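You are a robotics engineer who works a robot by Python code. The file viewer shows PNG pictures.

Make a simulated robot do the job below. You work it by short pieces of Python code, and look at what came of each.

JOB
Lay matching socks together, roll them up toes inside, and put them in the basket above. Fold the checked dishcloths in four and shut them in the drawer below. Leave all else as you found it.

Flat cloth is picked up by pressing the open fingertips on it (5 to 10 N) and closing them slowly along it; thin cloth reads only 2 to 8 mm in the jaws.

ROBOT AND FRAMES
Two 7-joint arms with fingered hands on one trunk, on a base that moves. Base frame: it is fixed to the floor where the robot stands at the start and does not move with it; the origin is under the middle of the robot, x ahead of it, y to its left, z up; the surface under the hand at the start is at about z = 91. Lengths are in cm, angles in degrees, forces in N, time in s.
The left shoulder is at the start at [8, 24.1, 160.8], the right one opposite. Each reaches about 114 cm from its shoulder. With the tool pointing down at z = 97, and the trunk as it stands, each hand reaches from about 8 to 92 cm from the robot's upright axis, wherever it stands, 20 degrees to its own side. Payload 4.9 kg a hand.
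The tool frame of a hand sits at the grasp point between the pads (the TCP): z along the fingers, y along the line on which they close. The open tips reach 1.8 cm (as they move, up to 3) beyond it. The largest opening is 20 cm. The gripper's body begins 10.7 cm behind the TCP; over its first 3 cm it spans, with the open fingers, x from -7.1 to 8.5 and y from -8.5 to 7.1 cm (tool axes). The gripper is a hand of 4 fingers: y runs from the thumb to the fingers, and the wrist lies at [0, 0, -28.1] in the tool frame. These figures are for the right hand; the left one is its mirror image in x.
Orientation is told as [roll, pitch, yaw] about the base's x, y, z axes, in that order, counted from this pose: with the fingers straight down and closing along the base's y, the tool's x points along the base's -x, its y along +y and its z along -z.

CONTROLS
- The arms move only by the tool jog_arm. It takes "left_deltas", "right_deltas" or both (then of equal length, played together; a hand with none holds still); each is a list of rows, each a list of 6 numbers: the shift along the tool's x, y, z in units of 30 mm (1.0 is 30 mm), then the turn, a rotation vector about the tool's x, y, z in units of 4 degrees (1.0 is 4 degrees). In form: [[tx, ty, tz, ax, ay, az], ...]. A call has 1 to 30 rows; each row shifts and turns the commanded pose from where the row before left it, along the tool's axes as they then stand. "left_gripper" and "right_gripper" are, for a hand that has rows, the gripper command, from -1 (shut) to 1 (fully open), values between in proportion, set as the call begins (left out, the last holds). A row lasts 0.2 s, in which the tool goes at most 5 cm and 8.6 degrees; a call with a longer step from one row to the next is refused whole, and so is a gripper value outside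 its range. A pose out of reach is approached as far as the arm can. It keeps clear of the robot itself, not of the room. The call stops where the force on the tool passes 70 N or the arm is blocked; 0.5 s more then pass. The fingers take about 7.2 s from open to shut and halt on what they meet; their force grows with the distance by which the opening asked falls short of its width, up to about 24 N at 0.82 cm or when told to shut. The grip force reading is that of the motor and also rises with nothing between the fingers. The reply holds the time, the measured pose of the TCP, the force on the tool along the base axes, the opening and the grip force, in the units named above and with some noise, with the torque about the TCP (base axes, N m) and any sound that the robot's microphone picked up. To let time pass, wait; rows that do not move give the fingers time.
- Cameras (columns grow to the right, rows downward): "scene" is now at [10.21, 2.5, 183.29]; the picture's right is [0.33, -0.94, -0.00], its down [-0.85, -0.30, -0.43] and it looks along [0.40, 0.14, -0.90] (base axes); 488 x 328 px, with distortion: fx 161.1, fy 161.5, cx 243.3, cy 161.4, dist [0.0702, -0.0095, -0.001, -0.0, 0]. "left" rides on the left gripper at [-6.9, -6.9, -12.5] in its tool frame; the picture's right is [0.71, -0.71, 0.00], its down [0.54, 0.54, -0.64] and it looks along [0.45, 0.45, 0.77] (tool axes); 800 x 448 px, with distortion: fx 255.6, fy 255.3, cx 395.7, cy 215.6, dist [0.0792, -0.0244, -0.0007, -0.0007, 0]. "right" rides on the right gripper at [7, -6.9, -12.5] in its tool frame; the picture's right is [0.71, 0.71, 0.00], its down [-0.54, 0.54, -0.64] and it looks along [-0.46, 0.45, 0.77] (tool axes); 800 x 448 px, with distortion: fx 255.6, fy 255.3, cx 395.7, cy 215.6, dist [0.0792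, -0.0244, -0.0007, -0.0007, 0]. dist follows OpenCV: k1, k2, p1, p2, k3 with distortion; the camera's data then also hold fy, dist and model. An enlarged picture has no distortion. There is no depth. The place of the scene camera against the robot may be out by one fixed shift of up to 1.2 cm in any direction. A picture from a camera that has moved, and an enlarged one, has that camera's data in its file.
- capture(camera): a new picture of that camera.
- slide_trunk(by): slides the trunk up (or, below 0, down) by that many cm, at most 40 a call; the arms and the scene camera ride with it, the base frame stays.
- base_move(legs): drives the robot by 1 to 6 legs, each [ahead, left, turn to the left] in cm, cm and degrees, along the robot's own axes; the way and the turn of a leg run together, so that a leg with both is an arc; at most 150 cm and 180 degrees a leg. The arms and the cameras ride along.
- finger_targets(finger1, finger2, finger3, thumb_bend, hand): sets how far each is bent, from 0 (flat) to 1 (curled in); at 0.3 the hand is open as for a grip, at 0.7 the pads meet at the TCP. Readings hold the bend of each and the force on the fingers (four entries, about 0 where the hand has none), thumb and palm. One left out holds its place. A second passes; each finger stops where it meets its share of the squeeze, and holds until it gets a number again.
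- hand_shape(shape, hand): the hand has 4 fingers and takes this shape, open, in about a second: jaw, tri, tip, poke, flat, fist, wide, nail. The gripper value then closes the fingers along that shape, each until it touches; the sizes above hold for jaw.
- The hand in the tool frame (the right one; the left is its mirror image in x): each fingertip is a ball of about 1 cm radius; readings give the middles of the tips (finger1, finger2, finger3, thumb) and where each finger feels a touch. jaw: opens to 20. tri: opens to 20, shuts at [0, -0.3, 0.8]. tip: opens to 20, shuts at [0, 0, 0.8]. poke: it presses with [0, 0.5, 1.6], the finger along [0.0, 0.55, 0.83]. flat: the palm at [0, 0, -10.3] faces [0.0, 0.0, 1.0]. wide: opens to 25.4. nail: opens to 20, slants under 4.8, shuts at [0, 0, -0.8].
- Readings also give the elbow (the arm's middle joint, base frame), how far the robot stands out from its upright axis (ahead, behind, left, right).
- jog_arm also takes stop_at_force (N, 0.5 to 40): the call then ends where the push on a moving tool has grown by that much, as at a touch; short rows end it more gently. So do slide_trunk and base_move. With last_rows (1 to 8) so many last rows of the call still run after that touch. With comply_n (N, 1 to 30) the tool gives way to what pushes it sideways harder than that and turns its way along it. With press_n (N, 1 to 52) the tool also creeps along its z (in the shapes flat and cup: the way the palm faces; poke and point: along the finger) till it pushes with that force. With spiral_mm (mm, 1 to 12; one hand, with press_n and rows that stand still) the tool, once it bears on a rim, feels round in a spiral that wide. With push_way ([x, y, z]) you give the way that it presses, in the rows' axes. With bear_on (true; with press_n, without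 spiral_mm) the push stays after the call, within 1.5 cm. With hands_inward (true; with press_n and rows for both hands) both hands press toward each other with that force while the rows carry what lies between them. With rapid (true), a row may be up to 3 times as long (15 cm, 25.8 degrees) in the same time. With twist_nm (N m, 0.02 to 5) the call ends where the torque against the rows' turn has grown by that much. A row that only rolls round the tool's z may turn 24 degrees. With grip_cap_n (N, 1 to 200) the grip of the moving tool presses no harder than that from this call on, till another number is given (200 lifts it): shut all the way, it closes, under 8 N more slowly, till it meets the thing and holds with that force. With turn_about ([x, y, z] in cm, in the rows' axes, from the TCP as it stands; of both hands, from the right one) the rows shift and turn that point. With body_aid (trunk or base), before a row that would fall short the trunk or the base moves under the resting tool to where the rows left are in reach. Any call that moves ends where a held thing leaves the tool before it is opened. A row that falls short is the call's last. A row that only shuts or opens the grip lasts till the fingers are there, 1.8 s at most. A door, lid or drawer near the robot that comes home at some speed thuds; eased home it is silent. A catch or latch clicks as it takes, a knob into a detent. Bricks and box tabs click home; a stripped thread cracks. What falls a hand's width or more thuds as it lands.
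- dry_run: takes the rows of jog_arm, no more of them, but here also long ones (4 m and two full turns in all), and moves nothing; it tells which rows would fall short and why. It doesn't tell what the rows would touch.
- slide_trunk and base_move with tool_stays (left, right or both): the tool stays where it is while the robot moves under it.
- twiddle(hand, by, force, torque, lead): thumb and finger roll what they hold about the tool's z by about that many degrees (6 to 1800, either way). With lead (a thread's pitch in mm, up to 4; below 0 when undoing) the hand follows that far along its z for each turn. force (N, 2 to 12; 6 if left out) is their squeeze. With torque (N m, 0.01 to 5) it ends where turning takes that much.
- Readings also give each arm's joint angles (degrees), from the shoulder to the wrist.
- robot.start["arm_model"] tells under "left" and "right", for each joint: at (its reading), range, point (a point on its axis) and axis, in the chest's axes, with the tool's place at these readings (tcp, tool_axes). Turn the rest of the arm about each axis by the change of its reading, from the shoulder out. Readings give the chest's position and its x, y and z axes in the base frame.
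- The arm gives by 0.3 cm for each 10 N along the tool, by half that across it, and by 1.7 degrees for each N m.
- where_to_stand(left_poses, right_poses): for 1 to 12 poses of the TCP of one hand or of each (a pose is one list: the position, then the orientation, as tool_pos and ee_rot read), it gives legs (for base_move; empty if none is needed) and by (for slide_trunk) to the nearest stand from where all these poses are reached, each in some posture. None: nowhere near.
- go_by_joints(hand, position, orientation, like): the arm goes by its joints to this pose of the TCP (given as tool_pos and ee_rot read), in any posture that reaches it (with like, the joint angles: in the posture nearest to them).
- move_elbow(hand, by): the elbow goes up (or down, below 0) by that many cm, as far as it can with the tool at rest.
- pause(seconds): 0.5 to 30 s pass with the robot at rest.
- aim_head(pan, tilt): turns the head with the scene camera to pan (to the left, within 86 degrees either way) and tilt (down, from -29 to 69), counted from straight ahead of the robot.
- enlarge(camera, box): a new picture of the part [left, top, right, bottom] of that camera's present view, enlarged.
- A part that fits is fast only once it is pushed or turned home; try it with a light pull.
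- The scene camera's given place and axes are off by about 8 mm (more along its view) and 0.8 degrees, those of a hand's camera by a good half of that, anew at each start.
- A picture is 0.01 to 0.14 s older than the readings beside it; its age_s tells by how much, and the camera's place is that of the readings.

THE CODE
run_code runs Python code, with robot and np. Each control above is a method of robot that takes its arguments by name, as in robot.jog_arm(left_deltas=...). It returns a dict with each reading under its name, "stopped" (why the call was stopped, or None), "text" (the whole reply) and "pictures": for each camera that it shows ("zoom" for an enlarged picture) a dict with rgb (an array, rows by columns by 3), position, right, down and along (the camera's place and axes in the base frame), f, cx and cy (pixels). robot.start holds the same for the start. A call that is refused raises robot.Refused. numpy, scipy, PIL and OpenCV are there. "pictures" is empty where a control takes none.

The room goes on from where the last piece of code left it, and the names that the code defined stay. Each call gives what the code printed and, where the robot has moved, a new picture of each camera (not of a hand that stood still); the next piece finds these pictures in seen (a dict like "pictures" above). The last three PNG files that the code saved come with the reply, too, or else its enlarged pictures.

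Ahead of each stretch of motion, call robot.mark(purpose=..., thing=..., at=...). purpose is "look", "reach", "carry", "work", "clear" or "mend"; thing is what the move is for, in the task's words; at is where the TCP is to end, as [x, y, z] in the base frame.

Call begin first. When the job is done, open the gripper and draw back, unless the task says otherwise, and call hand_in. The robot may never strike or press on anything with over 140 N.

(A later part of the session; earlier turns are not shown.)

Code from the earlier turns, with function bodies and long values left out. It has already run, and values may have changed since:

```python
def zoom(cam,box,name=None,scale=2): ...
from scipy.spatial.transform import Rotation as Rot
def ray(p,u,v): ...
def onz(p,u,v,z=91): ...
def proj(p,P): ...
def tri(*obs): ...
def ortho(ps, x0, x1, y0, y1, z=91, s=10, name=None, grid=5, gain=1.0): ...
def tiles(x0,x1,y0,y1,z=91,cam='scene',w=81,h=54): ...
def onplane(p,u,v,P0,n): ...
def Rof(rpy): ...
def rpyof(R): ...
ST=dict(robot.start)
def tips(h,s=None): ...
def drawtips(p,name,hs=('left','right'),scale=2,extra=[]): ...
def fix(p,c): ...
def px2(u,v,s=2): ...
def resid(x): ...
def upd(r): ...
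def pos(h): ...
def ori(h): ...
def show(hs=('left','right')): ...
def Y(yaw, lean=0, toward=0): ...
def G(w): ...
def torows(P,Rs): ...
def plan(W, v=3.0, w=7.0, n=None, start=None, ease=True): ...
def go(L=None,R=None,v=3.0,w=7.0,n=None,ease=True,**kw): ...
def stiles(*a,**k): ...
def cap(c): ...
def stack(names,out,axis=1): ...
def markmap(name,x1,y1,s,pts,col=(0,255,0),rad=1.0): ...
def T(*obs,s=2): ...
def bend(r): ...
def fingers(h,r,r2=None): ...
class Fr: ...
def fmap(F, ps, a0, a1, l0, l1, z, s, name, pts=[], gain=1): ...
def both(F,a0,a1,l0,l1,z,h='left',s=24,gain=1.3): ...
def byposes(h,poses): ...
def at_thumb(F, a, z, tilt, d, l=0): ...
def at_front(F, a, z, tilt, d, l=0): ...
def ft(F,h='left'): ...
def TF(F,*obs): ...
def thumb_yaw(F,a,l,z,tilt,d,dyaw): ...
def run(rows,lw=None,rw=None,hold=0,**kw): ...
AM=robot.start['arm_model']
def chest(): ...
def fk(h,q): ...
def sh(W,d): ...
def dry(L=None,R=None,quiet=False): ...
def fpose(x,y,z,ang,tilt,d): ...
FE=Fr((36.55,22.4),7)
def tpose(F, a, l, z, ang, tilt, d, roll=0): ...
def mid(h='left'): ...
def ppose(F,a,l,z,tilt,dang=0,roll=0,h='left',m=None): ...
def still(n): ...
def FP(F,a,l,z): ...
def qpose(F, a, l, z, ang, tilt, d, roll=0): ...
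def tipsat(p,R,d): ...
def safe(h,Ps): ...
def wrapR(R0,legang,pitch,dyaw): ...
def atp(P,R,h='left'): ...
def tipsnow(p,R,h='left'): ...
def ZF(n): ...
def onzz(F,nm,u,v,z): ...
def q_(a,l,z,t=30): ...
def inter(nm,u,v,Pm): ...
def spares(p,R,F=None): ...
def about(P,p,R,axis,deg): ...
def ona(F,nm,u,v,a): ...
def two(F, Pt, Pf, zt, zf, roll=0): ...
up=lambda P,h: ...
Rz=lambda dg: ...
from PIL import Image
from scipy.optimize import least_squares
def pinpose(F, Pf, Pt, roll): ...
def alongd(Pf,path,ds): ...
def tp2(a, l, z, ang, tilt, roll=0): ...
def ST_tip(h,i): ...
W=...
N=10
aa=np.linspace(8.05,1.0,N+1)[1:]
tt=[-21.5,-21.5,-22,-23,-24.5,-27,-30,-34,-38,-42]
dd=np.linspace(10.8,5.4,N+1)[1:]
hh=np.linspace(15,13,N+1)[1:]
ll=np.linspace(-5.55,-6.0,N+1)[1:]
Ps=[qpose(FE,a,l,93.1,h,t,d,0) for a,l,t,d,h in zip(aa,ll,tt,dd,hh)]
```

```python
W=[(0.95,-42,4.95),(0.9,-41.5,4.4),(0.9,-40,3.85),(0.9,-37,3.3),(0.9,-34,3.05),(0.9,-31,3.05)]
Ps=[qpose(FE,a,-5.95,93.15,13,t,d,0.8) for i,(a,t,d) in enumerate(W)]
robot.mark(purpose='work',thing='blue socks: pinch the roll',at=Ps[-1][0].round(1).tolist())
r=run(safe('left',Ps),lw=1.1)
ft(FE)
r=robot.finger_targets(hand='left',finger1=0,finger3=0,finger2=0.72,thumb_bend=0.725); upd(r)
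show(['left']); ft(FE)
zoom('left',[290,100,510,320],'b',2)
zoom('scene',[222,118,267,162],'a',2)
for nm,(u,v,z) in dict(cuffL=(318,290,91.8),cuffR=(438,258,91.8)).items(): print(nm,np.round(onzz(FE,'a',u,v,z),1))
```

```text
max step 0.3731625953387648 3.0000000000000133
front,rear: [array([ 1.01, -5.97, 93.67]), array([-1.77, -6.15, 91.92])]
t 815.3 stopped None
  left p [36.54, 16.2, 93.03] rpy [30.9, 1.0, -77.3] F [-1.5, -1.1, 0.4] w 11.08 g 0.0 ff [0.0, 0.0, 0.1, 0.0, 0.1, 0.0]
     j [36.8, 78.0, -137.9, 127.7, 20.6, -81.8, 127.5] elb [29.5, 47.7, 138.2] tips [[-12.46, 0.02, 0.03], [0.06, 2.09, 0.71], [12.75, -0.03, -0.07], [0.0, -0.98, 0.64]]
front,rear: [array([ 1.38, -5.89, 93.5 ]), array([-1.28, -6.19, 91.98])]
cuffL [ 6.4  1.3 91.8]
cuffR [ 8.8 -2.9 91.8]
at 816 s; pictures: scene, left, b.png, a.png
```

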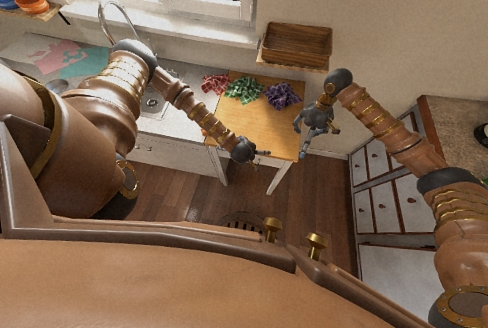

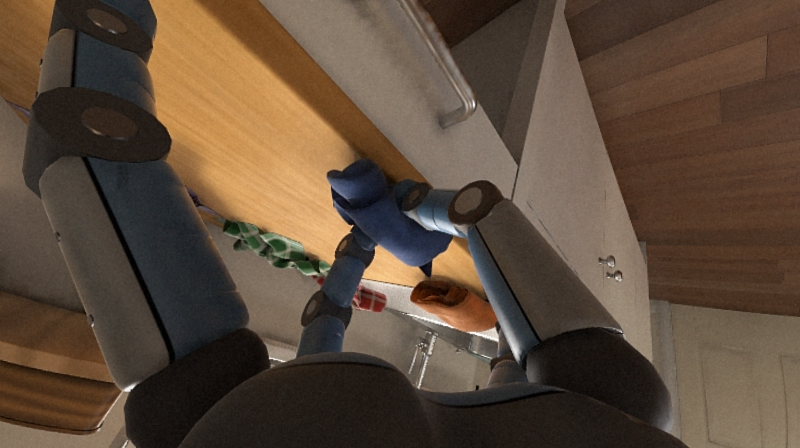

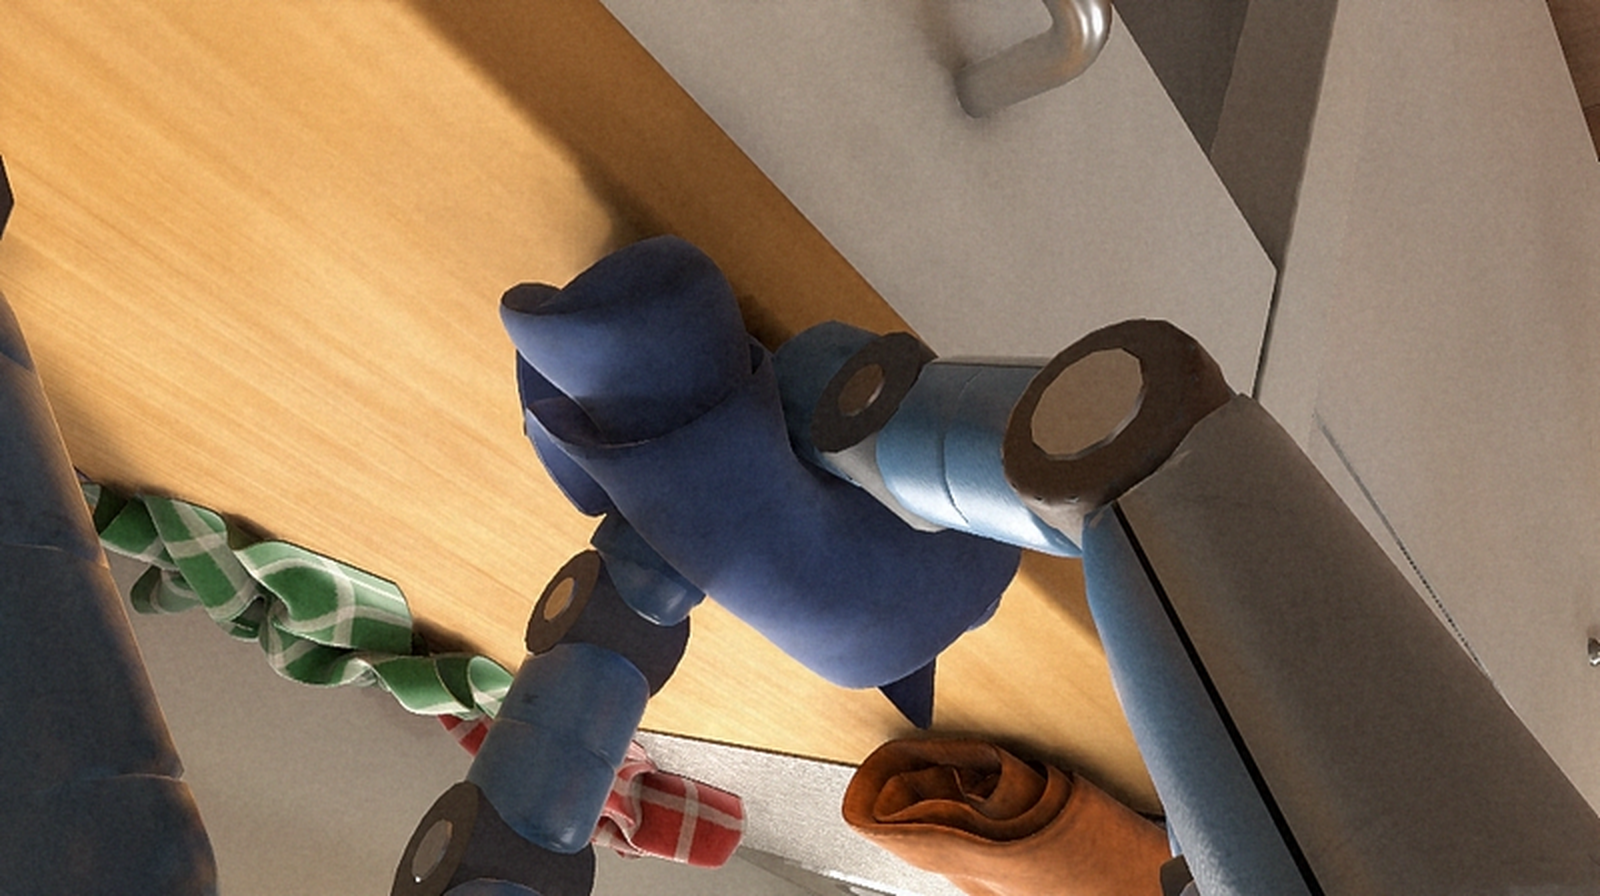

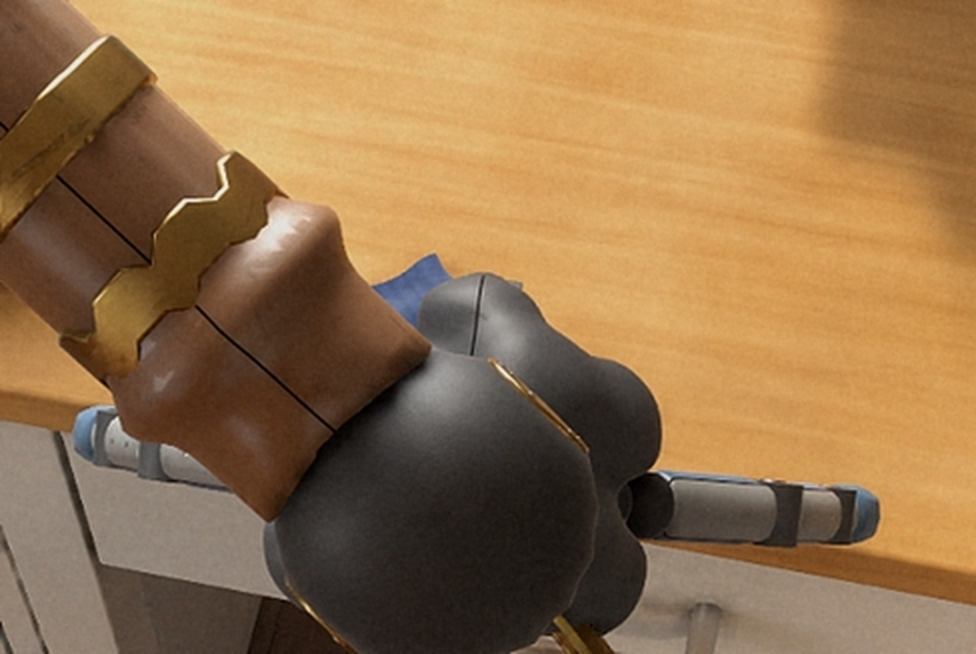

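```python
zoom('scene',[250,10,345,85],'a',2)
r0=robot.start
print(ST.keys() if isinstance(ST,dict) else type(ST))
print(r['trunk travel left (down, up)'],r['stands out'],r['robot x, y, heading'])
```

```text
dict_keys(['stopped', 'text', 'clock', 'left_tool_pos', 'left_ee_rot', 'left_wrist_force', 'left_moment', 'left_width', 'left_grip_force', 'left_shape', 'left_bend', 'left_finger forces', 'left_fingertips', 'left_joint angles', 'left_elbow', 'right_tool_pos', 'right_ee_rot', 'right_wrist_force', 'right_moment', 'right_width', 'right_grip_force', 'right_shape', 'right_bend', 'right_finger forces', 'right_fingertips', 'right_joint angles', 'right_elbow', 'trunk travel left (down, up)', 'robot x, y, heading', 'stands out', 'chest position', 'chest axes', 'head pan, tilt', 'pictures', 'arm_model', "left joints allow a turn about the tool's z of", "right joints allow a turn about the tool's z of", 'left_mean force', 'right_mean force', 'stopped in row 4 (right hand)', 'right_touch', 'left_touch', 'left hand out of reach, approached as far as the arm can', 'stopped in row 6 (left hand)', 'stopped in row 2 (left hand)', 'stopped in row 14 (left hand)', 'stopped in row 5 (left hand)', 'stopped in row 4 (left hand)', 'stopped in row 3 (left hand)', 'stopped in row 1 (left hand)', 'stopped in row 12 (left hand)'])
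[-52.3, 31.7] [81.0, 30.0, 56.0, 54.0] [-14.94, 0.04, -0.0]
at 819 s; pictures: a.png
```

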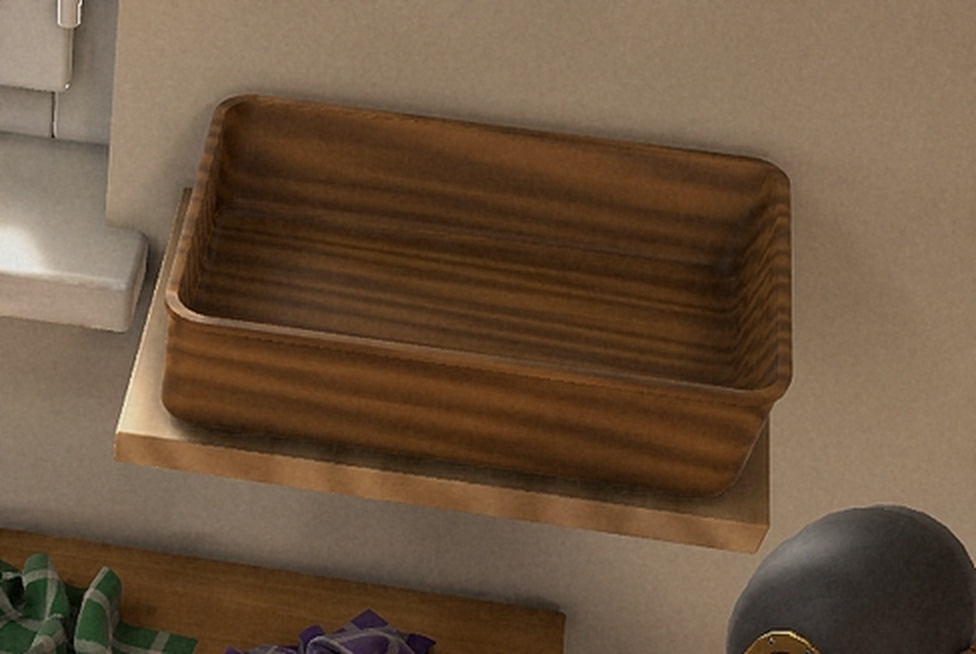

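```python
for nm,(u,v) in dict(shFL=(116,432),shFR=(768,526),shBL=(186,189),botFL=(160,416),botFR=(735,500),botM=(450,457)).items(): print(nm,np.round(onzz(FE,'a',u,v,115.7),1))
for z in (121,122,123,124):
    print(z,[np.round(onzz(FE,'a',u,v,z)[:2],1).tolist() for u,v in ((160,314),(792,406),(218,91),(790,160))])
for nm,(u,v) in dict(flBL=(225,215),flBR=(735,275),flM=(480,237)).items(): print(nm,np.round(onzz(FE,'a',u,v,116.2),1))
```

```text
shFL [ 38.1  -4.6 115.7]
shFR [ 37.9 -40.4 115.7]
shBL [ 61.4  -4.8 115.7]
botFL [ 39.9  -6.8 115.7]
botFR [ 39.6 -38.6 115.7]
botM [ 39.9 -23.1 115.7]
121 [[40.3, -6.2], [39.7, -39.1], [61.5, -6.1], [61.6, -39.1]]
122 [[38.6, -6.4], [38.0, -38.6], [59.5, -6.3], [59.5, -38.6]]
123 [[37.0, -6.5], [36.4, -38.2], [57.4, -6.5], [57.5, -38.2]]
124 [[35.4, -6.7], [34.8, -37.7], [55.4, -6.6], [55.4, -37.7]]
flBL [ 58.4  -7.7 116.2]
flBR [ 58.9 -38.2 116.2]
flM [ 59.4 -23.1 116.2]
at 819 s; pictures: none, as the robot has not moved
```

```python
import types
fs=[k for k,v in globals().items() if isinstance(v,types.FunctionType)]
print(fs)
print(AM['left'])
print(ST['chest position'],ST['chest axes'],ST['left_joint angles'],ST['right_joint angles'],ST['right_elbow'])
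```

```text
['zoom', 'ray', 'onz', 'proj', 'tri', 'ortho', 'tiles', 'onplane', 'Rof', 'rpyof', 'tips', 'drawtips', 'least_squares', 'fix', 'px2', 'resid', 'upd', 'pos', 'ori', 'show', 'Y', 'G', 'torows', 'plan', 'run', 'go', 'dry', 'stiles', 'cap', 'stack', 'markmap', 'T', 'bend', 'fingers', 'fmap', 'both', 'byposes', 'at_thumb', 'at_front', 'ft', 'TF', 'thumb_yaw', 'chest', 'fk', 'sh', 'fpose', 'tpose', 'mid', 'ppose', 'still', 'FP', 'qpose', 'ona', 'tipsat', 'safe', 'onzz', 'wrapR', 'atp', 'tipsnow', 'ZF', 'q_', 'inter', 'spares', 'about', 'two', 'up', 'Rz', 'pinpose', 'alongd', 'tp2', 'ST_tip']
{'at': [-72.83, -34.09, 65.0, 115.71, 30.94, -98.28, 107.39], 'range': [[-107.0, 107.0], [-66.0, 124.0], [-147.0, 147.0], [2.0, 147.0], [-164.0, 164.0], [-115.0, 115.0], [-172.0, 172.0]], 'point': [[7.51, 23.95, 11.09], [7.55, 23.96, 0.06], [5.36, 31.15, -11.05], [4.26, 47.66, -37.95], [17.88, 45.68, -39.5], [44.39, 37.47, -35.34], [44.42, 37.46, -42.34]], 'axis': [[-0.0028, -0.0008, 1.0], [-0.9554, -0.2953, -0.0029], [0.1632, -0.5362, 0.8281], [-0.1807, -0.8414, -0.5092], [-0.9447, 0.2926, -0.1483], [-0.2957, -0.9553, -0.0009], [-0.0044, 0.0004, 1.0]], 'slides': [False, False, False, False, False, False, False], 'tcp': [44.52, 37.46, -63.41], 'tool_axes': [[-1.0, -0.0034, -0.0044], [-0.0034, 1.0, -0.0004], [0.0044, -0.0004, -1.0]]}
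[-14.04, 0.01, 150.53] [[1.0, -0.0003, -0.0044], [0.0003, 1.0, 0.0], [0.0044, 0.0, 1.0]] [36.8, 78.0, -137.9, 127.7, 20.6, -81.8, 127.5] [39.5, 57.7, -85.3, 102.2, 58.5, -100.4, -31.5] [25.2, -45.1, 126.9]
at 819 s; pictures: none, as the robot has not moved
```

```python
print(AM['right'])
aim=None
p=cap('scene'); Image.fromarray(p['rgb']).resize((1464,984),Image.LANCZOS).save('s.png')
```

```text
{'at': [47.92, 40.1, -102.5, 112.51, 39.43, -99.35, -24.03], 'range': [[-107.0, 107.0], [-66.0, 124.0], [-147.0, 147.0], [2.0, 147.0], [-164.0, 164.0], [-115.0, 115.0], [-172.0, 172.0]], 'point': [[7.51, -24.24, 11.05], [7.55, -24.23, 0.02], [13.37, -30.63, -10.24], [29.49, -42.36, -34.72], [37.42, -31.05, -35.67], [48.68, -5.77, -31.01], [48.72, -5.76, -38.01]], 'axis': [[0.0028, 0.0008, -1.0], [-0.7422, -0.6702, -0.0027], [0.4338, -0.4774, -0.7641], [0.6594, -0.4098, 0.6303], [0.4012, 0.9008, 0.1659], [0.9131, -0.4076, 0.0052], [0.0061, 0.0011, -1.0]], 'slides': [False, False, False, False, False, False, False], 'tcp': [48.85, -5.74, -59.08], 'tool_axes': [[-1.0, 0.0004, -0.0061], [0.0004, 1.0, 0.0011], [0.0061, 0.0011, -1.0]]}
at 819 s; pictures: s.png
```

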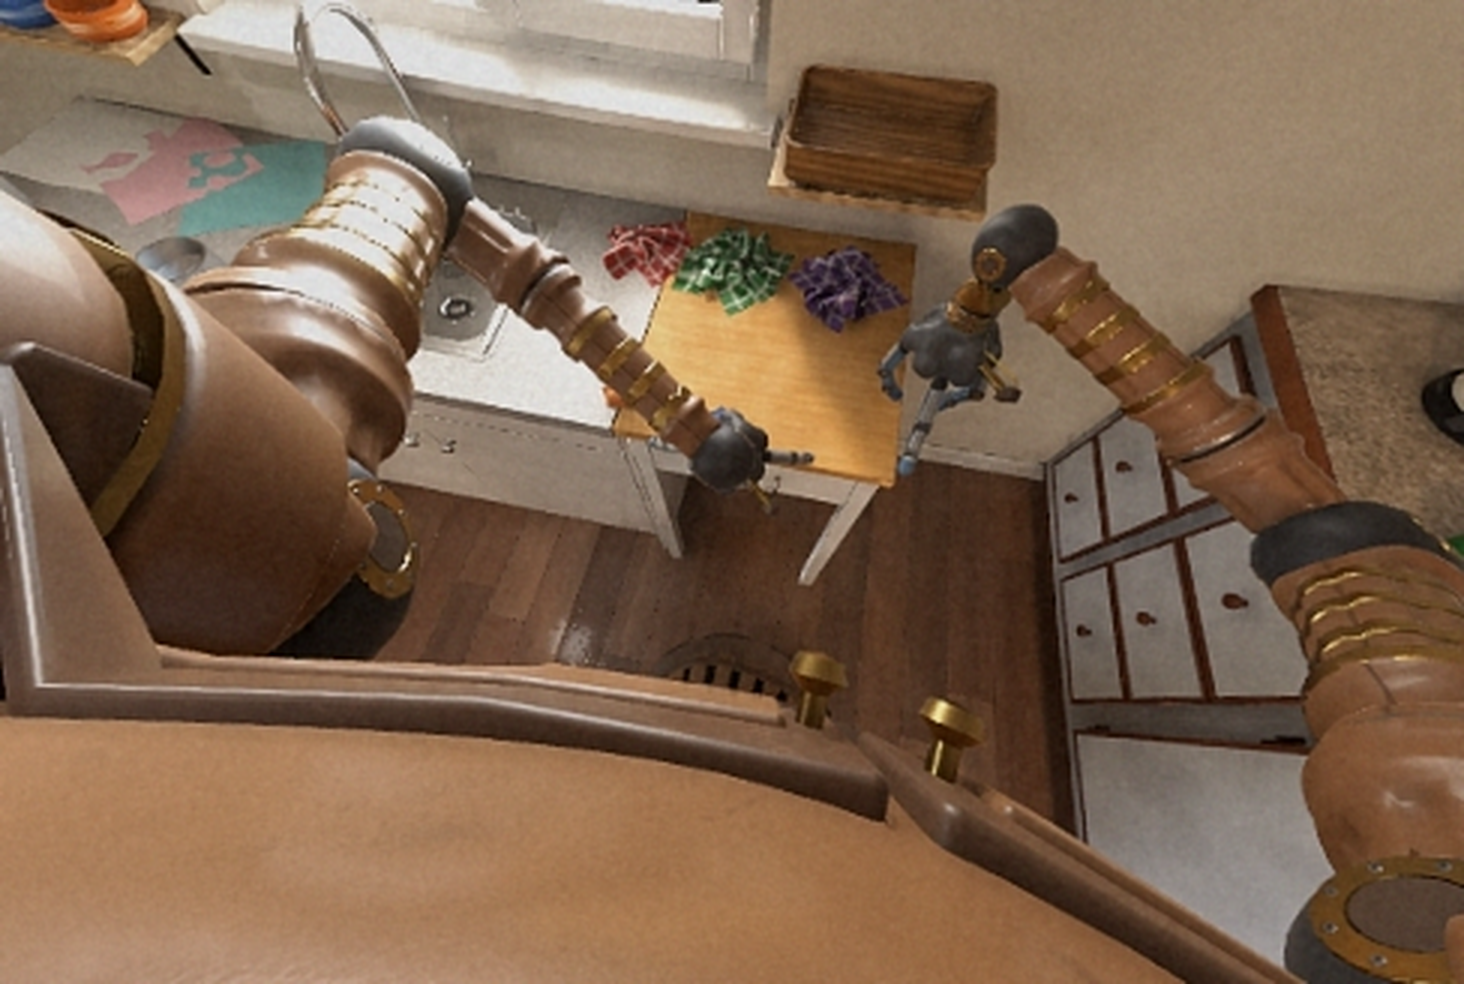

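```python
def Rzd(a): return Rot.from_euler('z',a,degrees=True).as_matrix()
def ik(h,P,R,stand,q0,wq=0.02):
    # stand=(x,y,heading,chest z)
    Rc=Rzd(stand[2]); c=np.array([stand[0],stand[1],stand[3]])+Rc@np.array([0.9,0,0])
    Pl=Rc.T@(np.array(P)-c); Rl=Rc.T@R; rg=np.array(AM[h]['range']); midq=rg.mean(1); half=(rg[:,1]-rg[:,0])/2
    def res(q):
        p,r,_,_=fk(h,q); return np.r_[p-Pl,np.degrees(Rot.from_matrix(Rl.T@r).as_rotvec())*.5,wq*.3*(q-q0),.6*((q-midq)/half)**5]
    s=least_squares(res,np.clip(q0,rg[:,0]+.1,rg[:,1]-.1),bounds=(rg[:,0],rg[:,1]))
    e=np.linalg.norm(s.fun[:6]); el=Rc@fk(h,s.x)[2][3]+c
    return s.x,e,el
def iktrack(h,poses,stand,q0=None,pr=True):
    q=np.array(ST[h+'_joint angles'] if q0 is None else q0,float); worst=0
    for P,R in poses:
        q,e,el=ik(h,P,R,stand,q); worst=max(worst,e)
        if pr: print(np.round(q),round(e,2),np.round(el))
    return q,worst
m0=np.array([0,0,.8])
for stand in [(-2,0,-20,151),(-2,0,-20,161),(-3,-12,0,156)]:
  for hd in (90,-90):
    print(stand,hd)
    s=np.sign(hd)
    W=[ppose(FE,15,-10,115,-15,10,0,m=m0),ppose(FE,30,-15,130,0,hd*.4,0,m=m0),ppose(FE,42,-20,132,0,hd*.8,0,m=m0),ppose(FE,49.7,-22,126,0,hd,0,m=m0),ppose(FE,49.7,-22-s*8,120,0,hd,0,m=m0),ppose(FE,49.7,-22-s*3,119.5,40,hd,0,m=m0)]
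    iktrack('left',W,stand)
```

```text
(-2, 0, -20, 151) 90
[  72.   95. -108.  146.   64.  -82.  115.] 0.04 [ 45.  52. 154.]
[ 65. 100. -87. 112. 100. -89. 110.] 0.01 [ 48.  48. 159.]
[ 52. 101. -91.  87. 102. -90. 134.] 0.01 [ 54.  39. 160.]
[ 43.  97. -96.  69.  99. -87. 142.] 0.01 [ 57.  33. 156.]
[ 33.  93. -99.  61.  97. -84. 144.] 0.01 [ 59.  26. 153.]
[ 58.  75. -83.  75. 105. -67. 127.] 0.0 [ 51.  43. 140.]
(-2, 0, -20, 151) -90
[  72.   95. -108.  146.   64.  -82.  115.] 0.04 [ 45.  52. 154.]
[ 65.  99. -86. 112.  99. -90.  38.] 0.01 [ 48.  48. 158.]
[ 52. 100. -89.  87. 100. -92. -10.] 0.01 [ 54.  39. 159.]
[ 43.  96. -94.  69.  97. -88. -37.] 0.01 [ 57.  33. 156.]
[ 51.  93. -97.  74.  94. -84. -41.] 0.0 [ 54.  39. 153.]
[  20.   95. -119.   48.   89. -104.  -39.] 0.02 [ 59.  16. 153.]
(-2, 0, -20, 161) 90
[  70.   87. -121.  140.   49.  -80.  116.] 0.02 [ 46.  51. 156.]
[ 64.  93. -95. 113.  91. -84. 111.] 0.01 [ 49.  48. 163.]
[ 52.  94. -95.  88.  95. -85. 135.] 0.01 [ 54.  40. 164.]
[ 43.  90. -98.  68.  93. -82. 143.] 0.01 [ 57.  33. 160.]
[ 32.  84. -98.  58.  90. -80. 143.] 0.01 [ 58.  25. 156.]
[ 57.  67. -83.  70.  99. -65. 122.] 0.0 [ 50.  41. 144.]
(-2, 0, -20, 161) -90
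[  70.   87. -121.  140.   49.  -80.  116.] 0.02 [ 46.  51. 156.]
[ 64.  93. -95. 113.  91. -84.  39.] 0.01 [ 49.  48. 163.]
[ 52.  94. -95.  88.  94. -86.  -9.] 0.01 [ 54.  40. 164.]
[ 43.  89. -97.  68.  92. -83. -37.] 0.01 [ 57.  33. 160.]
[ 50.  85. -99.  72.  88. -80. -41.] 0.0 [ 55.  39. 156.]
[  17.   84. -116.   40.   81. -100.  -40.] 0.02 [ 58.  14. 155.]
(-3, -12, 0, 156) 90
[  61.   90. -111.  133.   60.  -76.   95.] 0.01 [ 31.  49. 155.]
[ 46.  96. -92.  98.  96. -87.  95.] 0.01 [ 39.  41. 161.]
[ 30.  97. -95.  69.  98. -88. 118.] 0.01 [ 46.  30. 161.]
[ 16.  91. -97.  42.  96. -87. 122.] 0.01 [ 50.  21. 157.]
[  5.  86. -96.  28.  94. -84. 121.] 0.01 [ 50.  11. 153.]
[ 27.  74. -76.  43. 107. -75. 105.] 0.0 [ 46.  28. 145.]
(-3, -12, 0, 156) -90
[  61.   90. -111.  133.   60.  -76.   95.] 0.01 [ 31.  49. 155.]
[ 46.  95. -92.  98.  95. -88.  23.] 0.01 [ 39.  41. 160.]
[ 30.  96. -93.  69.  97. -89. -26.] 0.01 [ 46.  31. 161.]
[ 16.  91. -96.  42.  95. -87. -58.] 0.02 [ 50.  21. 157.]
[ 24.  87. -97.  46.  93. -83. -61.] 0.0 [ 48.  26. 153.]
[  -8.   82. -108.   12.   70.  -96.  -62.] 1.65 [ 49.   2. 149.]
at 819 s; pictures: none, as the robot has not moved
```

```python
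p=fix(cap('scene'),'scene')
for u,v in ((1045,470),(1075,830)): print('floor',np.round(onz(p,u/3,v/3,0),1))
for z in (70,80,90,100): print(z,[np.round(onz(p,u/3,v/3,z),1).tolist() for u,v in ((1250,295),(1300,440),(1440,400),(1455,545))])
print('base front',np.round(onz(p,730/3,632/3,5),1),np.round(onz(p,730/3,632/3,20),1))
print('table leg',np.round(onz(p,805/3,583/3,0),1),np.round(onz(p,680/3,557/3,0),1))
zoom('scene',[390,70,488,200],'a',2)
```

```text
floor [110.3 -86.5   0. ]
floor [  -2.9 -100.9    0. ]
70 [[128.8, -92.2, 70.0], [87.7, -99.8, 70.0], [107.4, -127.6, 70.0], [70.9, -123.9, 70.0]]
80 [[115.6, -82.7, 80.0], [78.6, -89.5, 80.0], [96.3, -114.6, 80.0], [63.5, -111.3, 80.0]]
90 [[102.4, -73.2, 90.0], [69.5, -79.3, 90.0], [85.3, -101.6, 90.0], [56.1, -98.6, 90.0]]
100 [[89.2, -63.8, 100.0], [60.4, -69.1, 100.0], [74.2, -88.6, 100.0], [48.7, -86.0, 100.0]]
base front [14.7  7.6  5. ] [13.1  7.2 20. ]
table leg [ 39.3 -12.    0. ] [34.  32.9  0. ]
at 819 s; pictures: a.png
```

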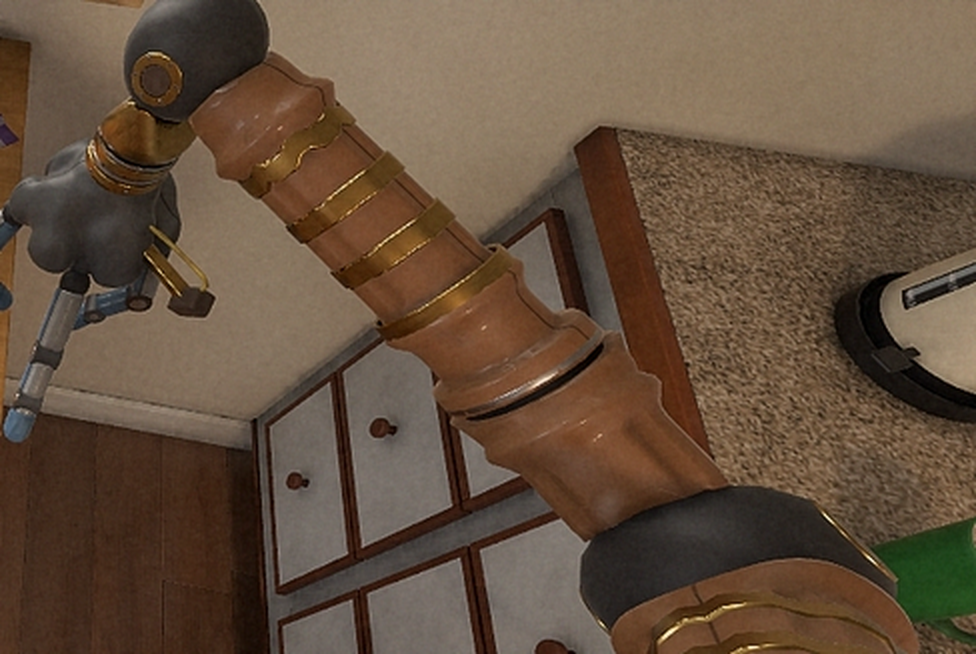

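```python
p=cap('left'); P0=pos('left');R_=ori('left')
def tool_hit(u,v,axis,val):
    o,d=ray(p,u,v); o=R_.T@(o-P0); d=R_.T@d; return np.round(o+d*(val-o[axis])/d[axis],1)
for nm,(u,v) in dict(r07=(468,205),r24=(497,185),r35=(527,170),r48=(552,155),r55=(570,148)).items(): print(nm,tool_hit(u,v,0,-1.1))
for nm,(u,v) in dict(d07=(412,197),d35=(452,165),d55=(483,146)).items(): print(nm,tool_hit(u,v,0,-0.9))
```

```text
r07 [-1.1 -4.8 -5.2]
r24 [-1.1 -6.  -5.2]
r35 [-1.1 -7.  -5.4]
r48 [-1.1 -7.7 -5.4]
r55 [-1.1 -8.1 -5.6]
d07 [-0.9 -2.1 -1.9]
d35 [-0.9 -4.7 -1.8]
d55 [-0.9 -6.2 -2.2]
at 819 s; pictures: none, as the robot has not moved
```

```python
W=[ppose(FE,0.8,-5.8,95.5,-18,9,0),ppose(FE,3,-5,100,-5,20,0),ppose(FE,8,-4,107,0,55,0)]
rows=plan({'left':W},v=2.2,w=6.5)
print(len(rows['left']))
robot.mark(purpose='carry',thing='blue sock roll',at=W[-1][0].round(1).tolist())
r=run(rows)
r=robot.finger_targets(hand='left',finger1=bend(6.4),finger3=bend(6.4)); upd(r)
show(['left']); ft(FE)
zoom('left',[290,100,510,320],'b',2)
zoom('right',[400,130,680,410],'c',2)
```

```text
13
t 823.4 stopped None
  left p [44.79, 19.07, 107.6] rpy [-0.1, -0.2, -27.9] F [-1.2, -0.4, 1.0] w 11.06 g 0.0 ff [0.1, 0.0, 0.0, 0.0, 0.1, 0.0]
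     j [47.3, 90.3, -109.6, 115.5, 81.3, -71.9, 131.7] elb [26.5, 54.3, 149.2] tips [[-12.47, 0.04, 0.01], [-0.13, 1.91, 1.11], [12.35, 0.05, 0.03], [0.0, -0.88, 0.71]]
front,rear: [array([  8.97,  -2.82, 106.49]), array([  7.27,  -5.03, 106.89])]
at 823 s; pictures: scene, left, b.png, c.png
```

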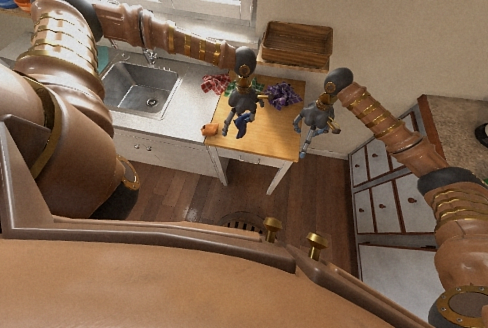

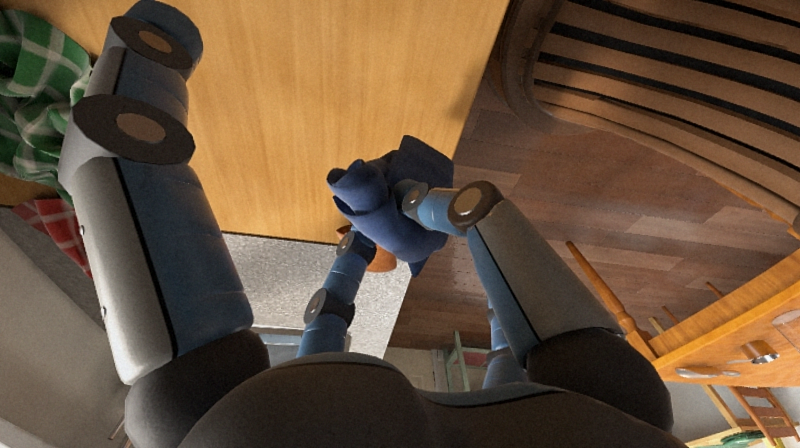

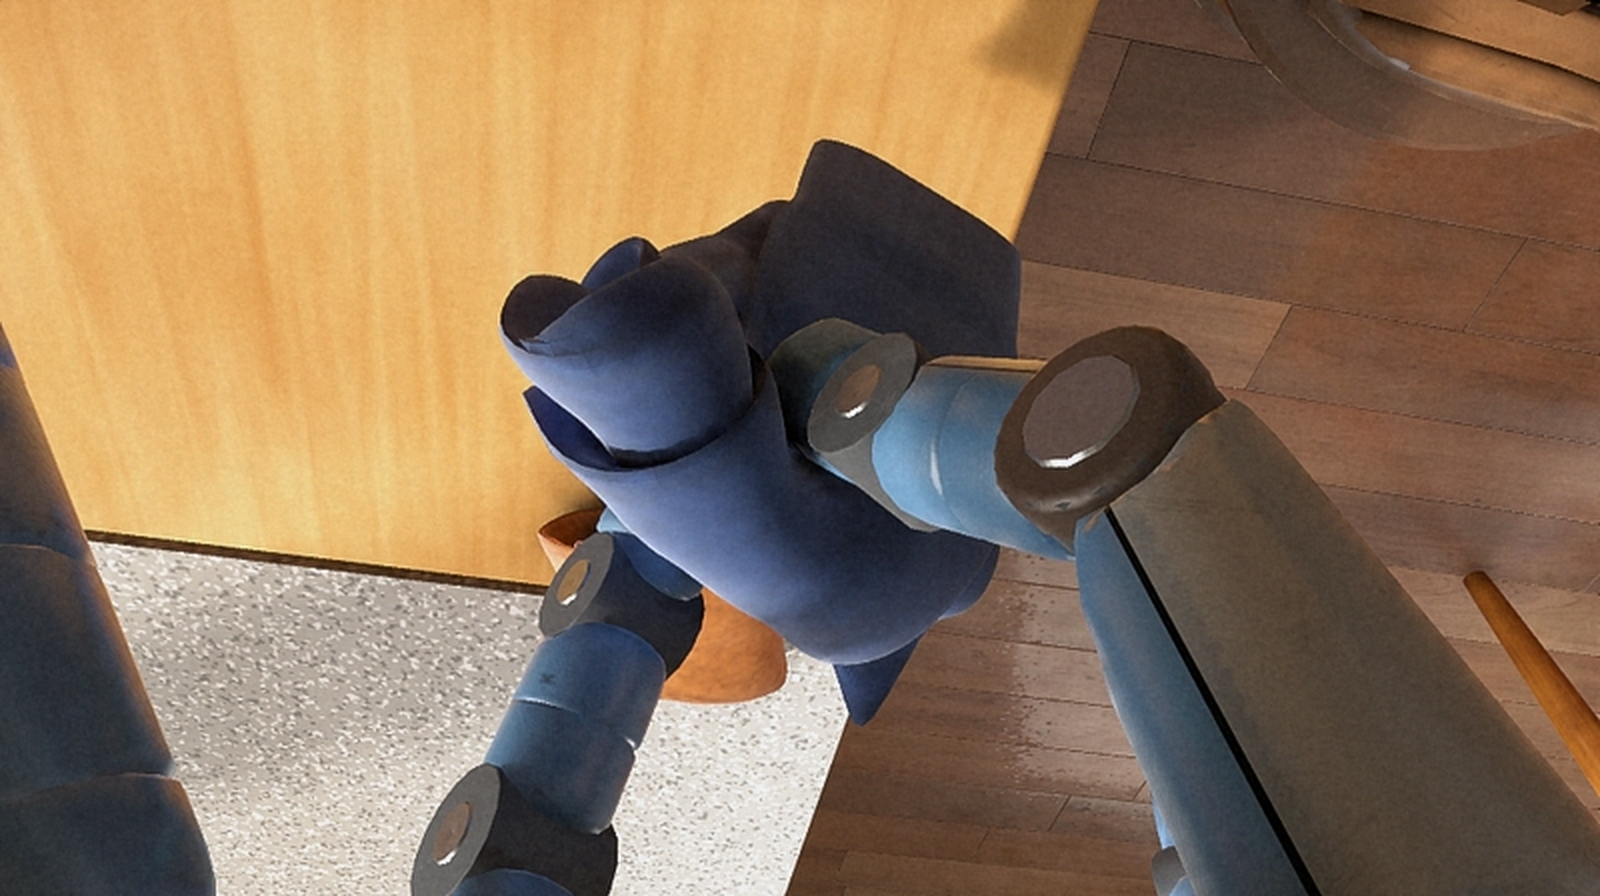

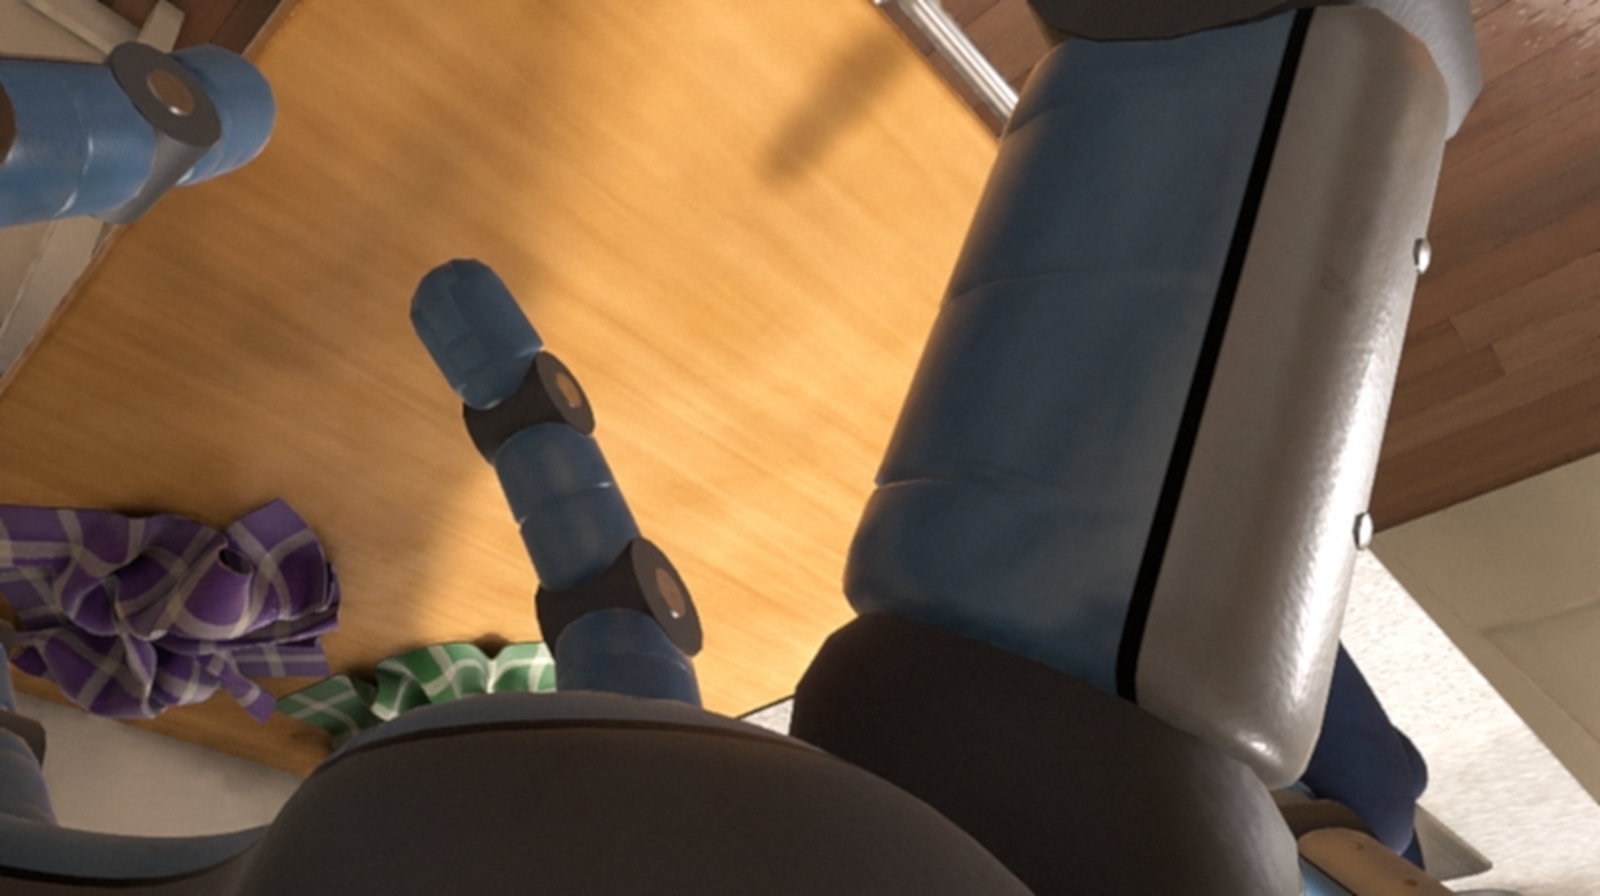

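```python
robot.mark(purpose='carry',thing='blue sock roll',at=[60.6,-2.5,117.6])
r=upd(robot.slide_trunk(by=10)); print(r['stopped'])
r=upd(robot.base_move(legs=[[13,0,-20]])); print(r['stopped'],r['robot x, y, heading'],r['chest position'])
show(['left','right']); ft(FE)
p=cap('scene'); Image.fromarray(p['rgb']).resize((1464,984),Image.LANCZOS).save('s.png')
zoom('left',[290,100,510,320],'b',2)
```

```text
None
None [-2.03, -2.02, -20.3] [-1.22, -2.56, 160.53]
t 827.5 stopped None
  left p [60.38, -4.89, 117.52] rpy [-0.1, -0.1, -48.0] F [-2.0, 1.0, 1.2] w 6.02 g 0.1 ff [0.0, 0.0, 0.0, 0.0, 0.0, 0.0]
     j [47.2, 90.3, -110.0, 115.5, 81.1, -71.6, 131.9] elb [55.3, 34.5, 159.4] tips [[-7.31, -0.02, 1.28], [0.06, 1.92, 1.04], [6.78, 0.03, 0.86], [0.07, -0.84, 0.82]]
  right p [54.91, -35.99, 113.88] rpy [-0.2, 0.0, -20.2] F [-1.0, 0.0, 0.5] w 4.6 g 0.1 ff [0.0, 0.0, 0.0, 0.0, 0.0, 0.1]
     j [39.5, 57.6, -85.3, 102.4, 58.5, -100.5, -31.5] elb [19.8, -58.3, 136.9] tips [[14.64, -0.02, -1.28], [-0.02, 3.32, 0.77], [-14.58, 0.03, -1.31], [-0.02, -3.3, 0.79]]
front,rear: [array([ 21.86, -28.84, 116.48]), array([ 19.6 , -30.42, 116.7 ])]
at 828 s; pictures: scene, right, left, s.png, b.png
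```

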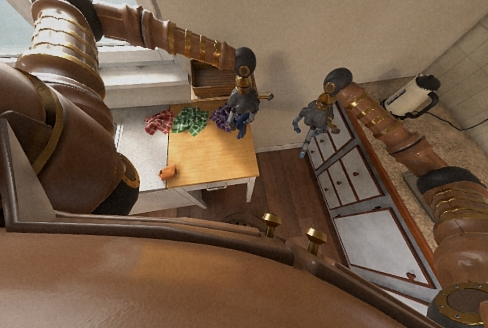

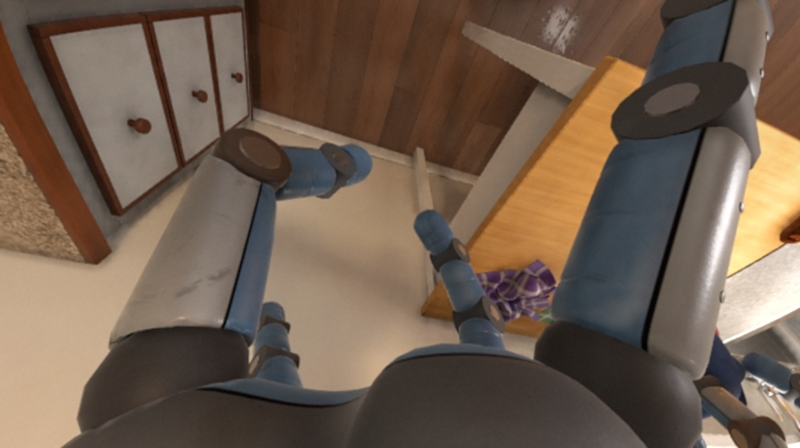

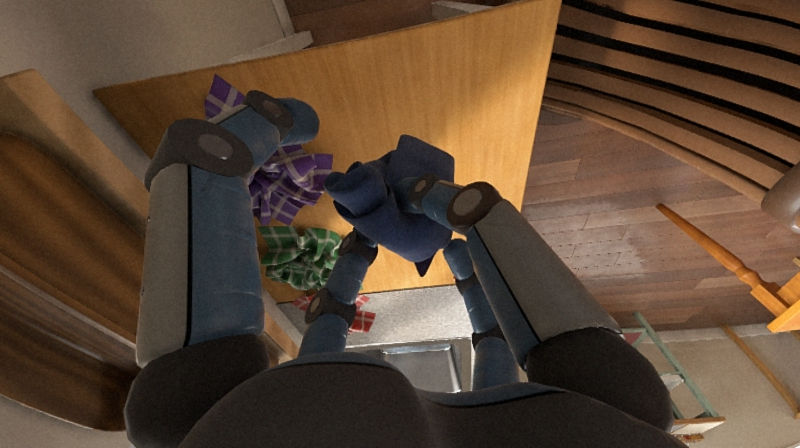

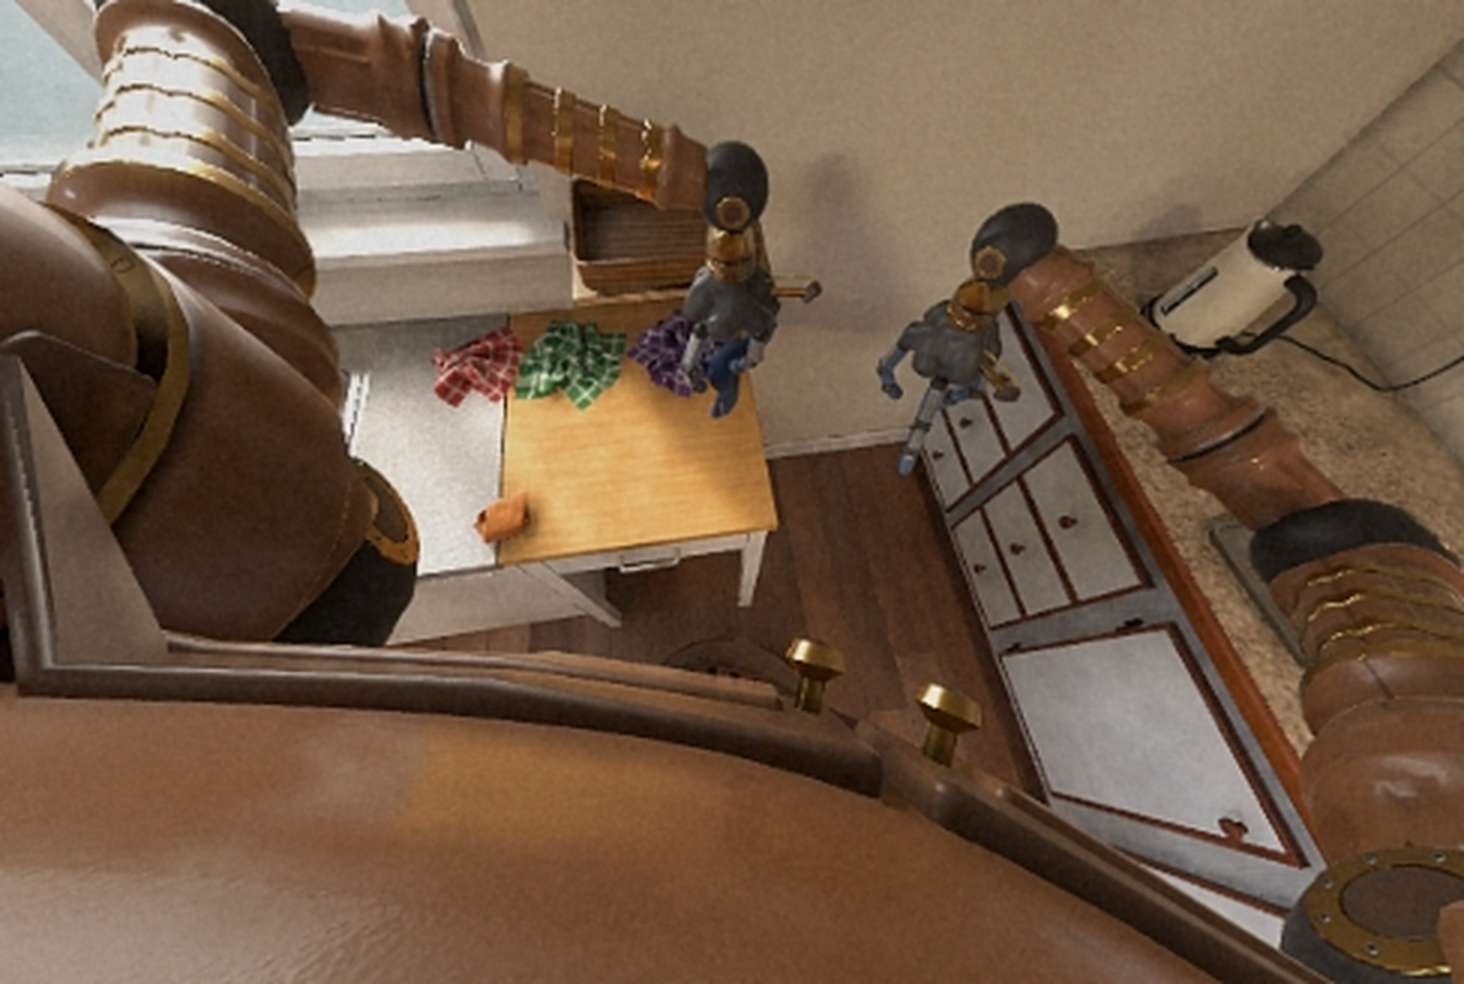

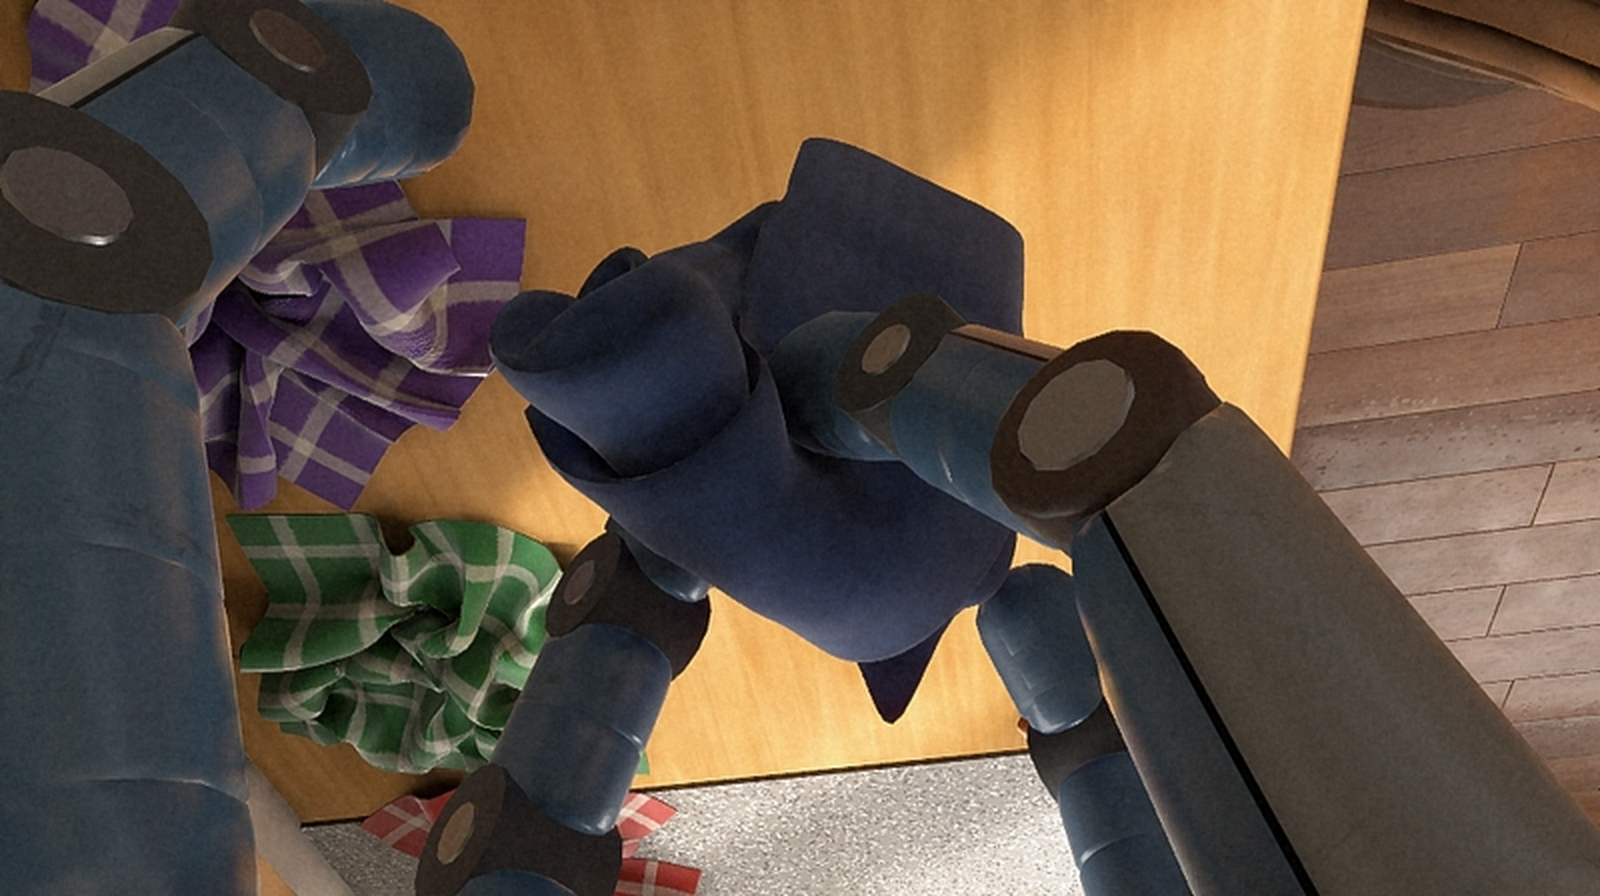

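```python
zoom('scene',[215,95,275,145],'a',2)
zoom('scene',[235,160,275,190],'c',2)
zoom('scene',[180,50,260,110],'d',2)
```

```text
at 828 s; pictures: a.png, c.png, d.png
```

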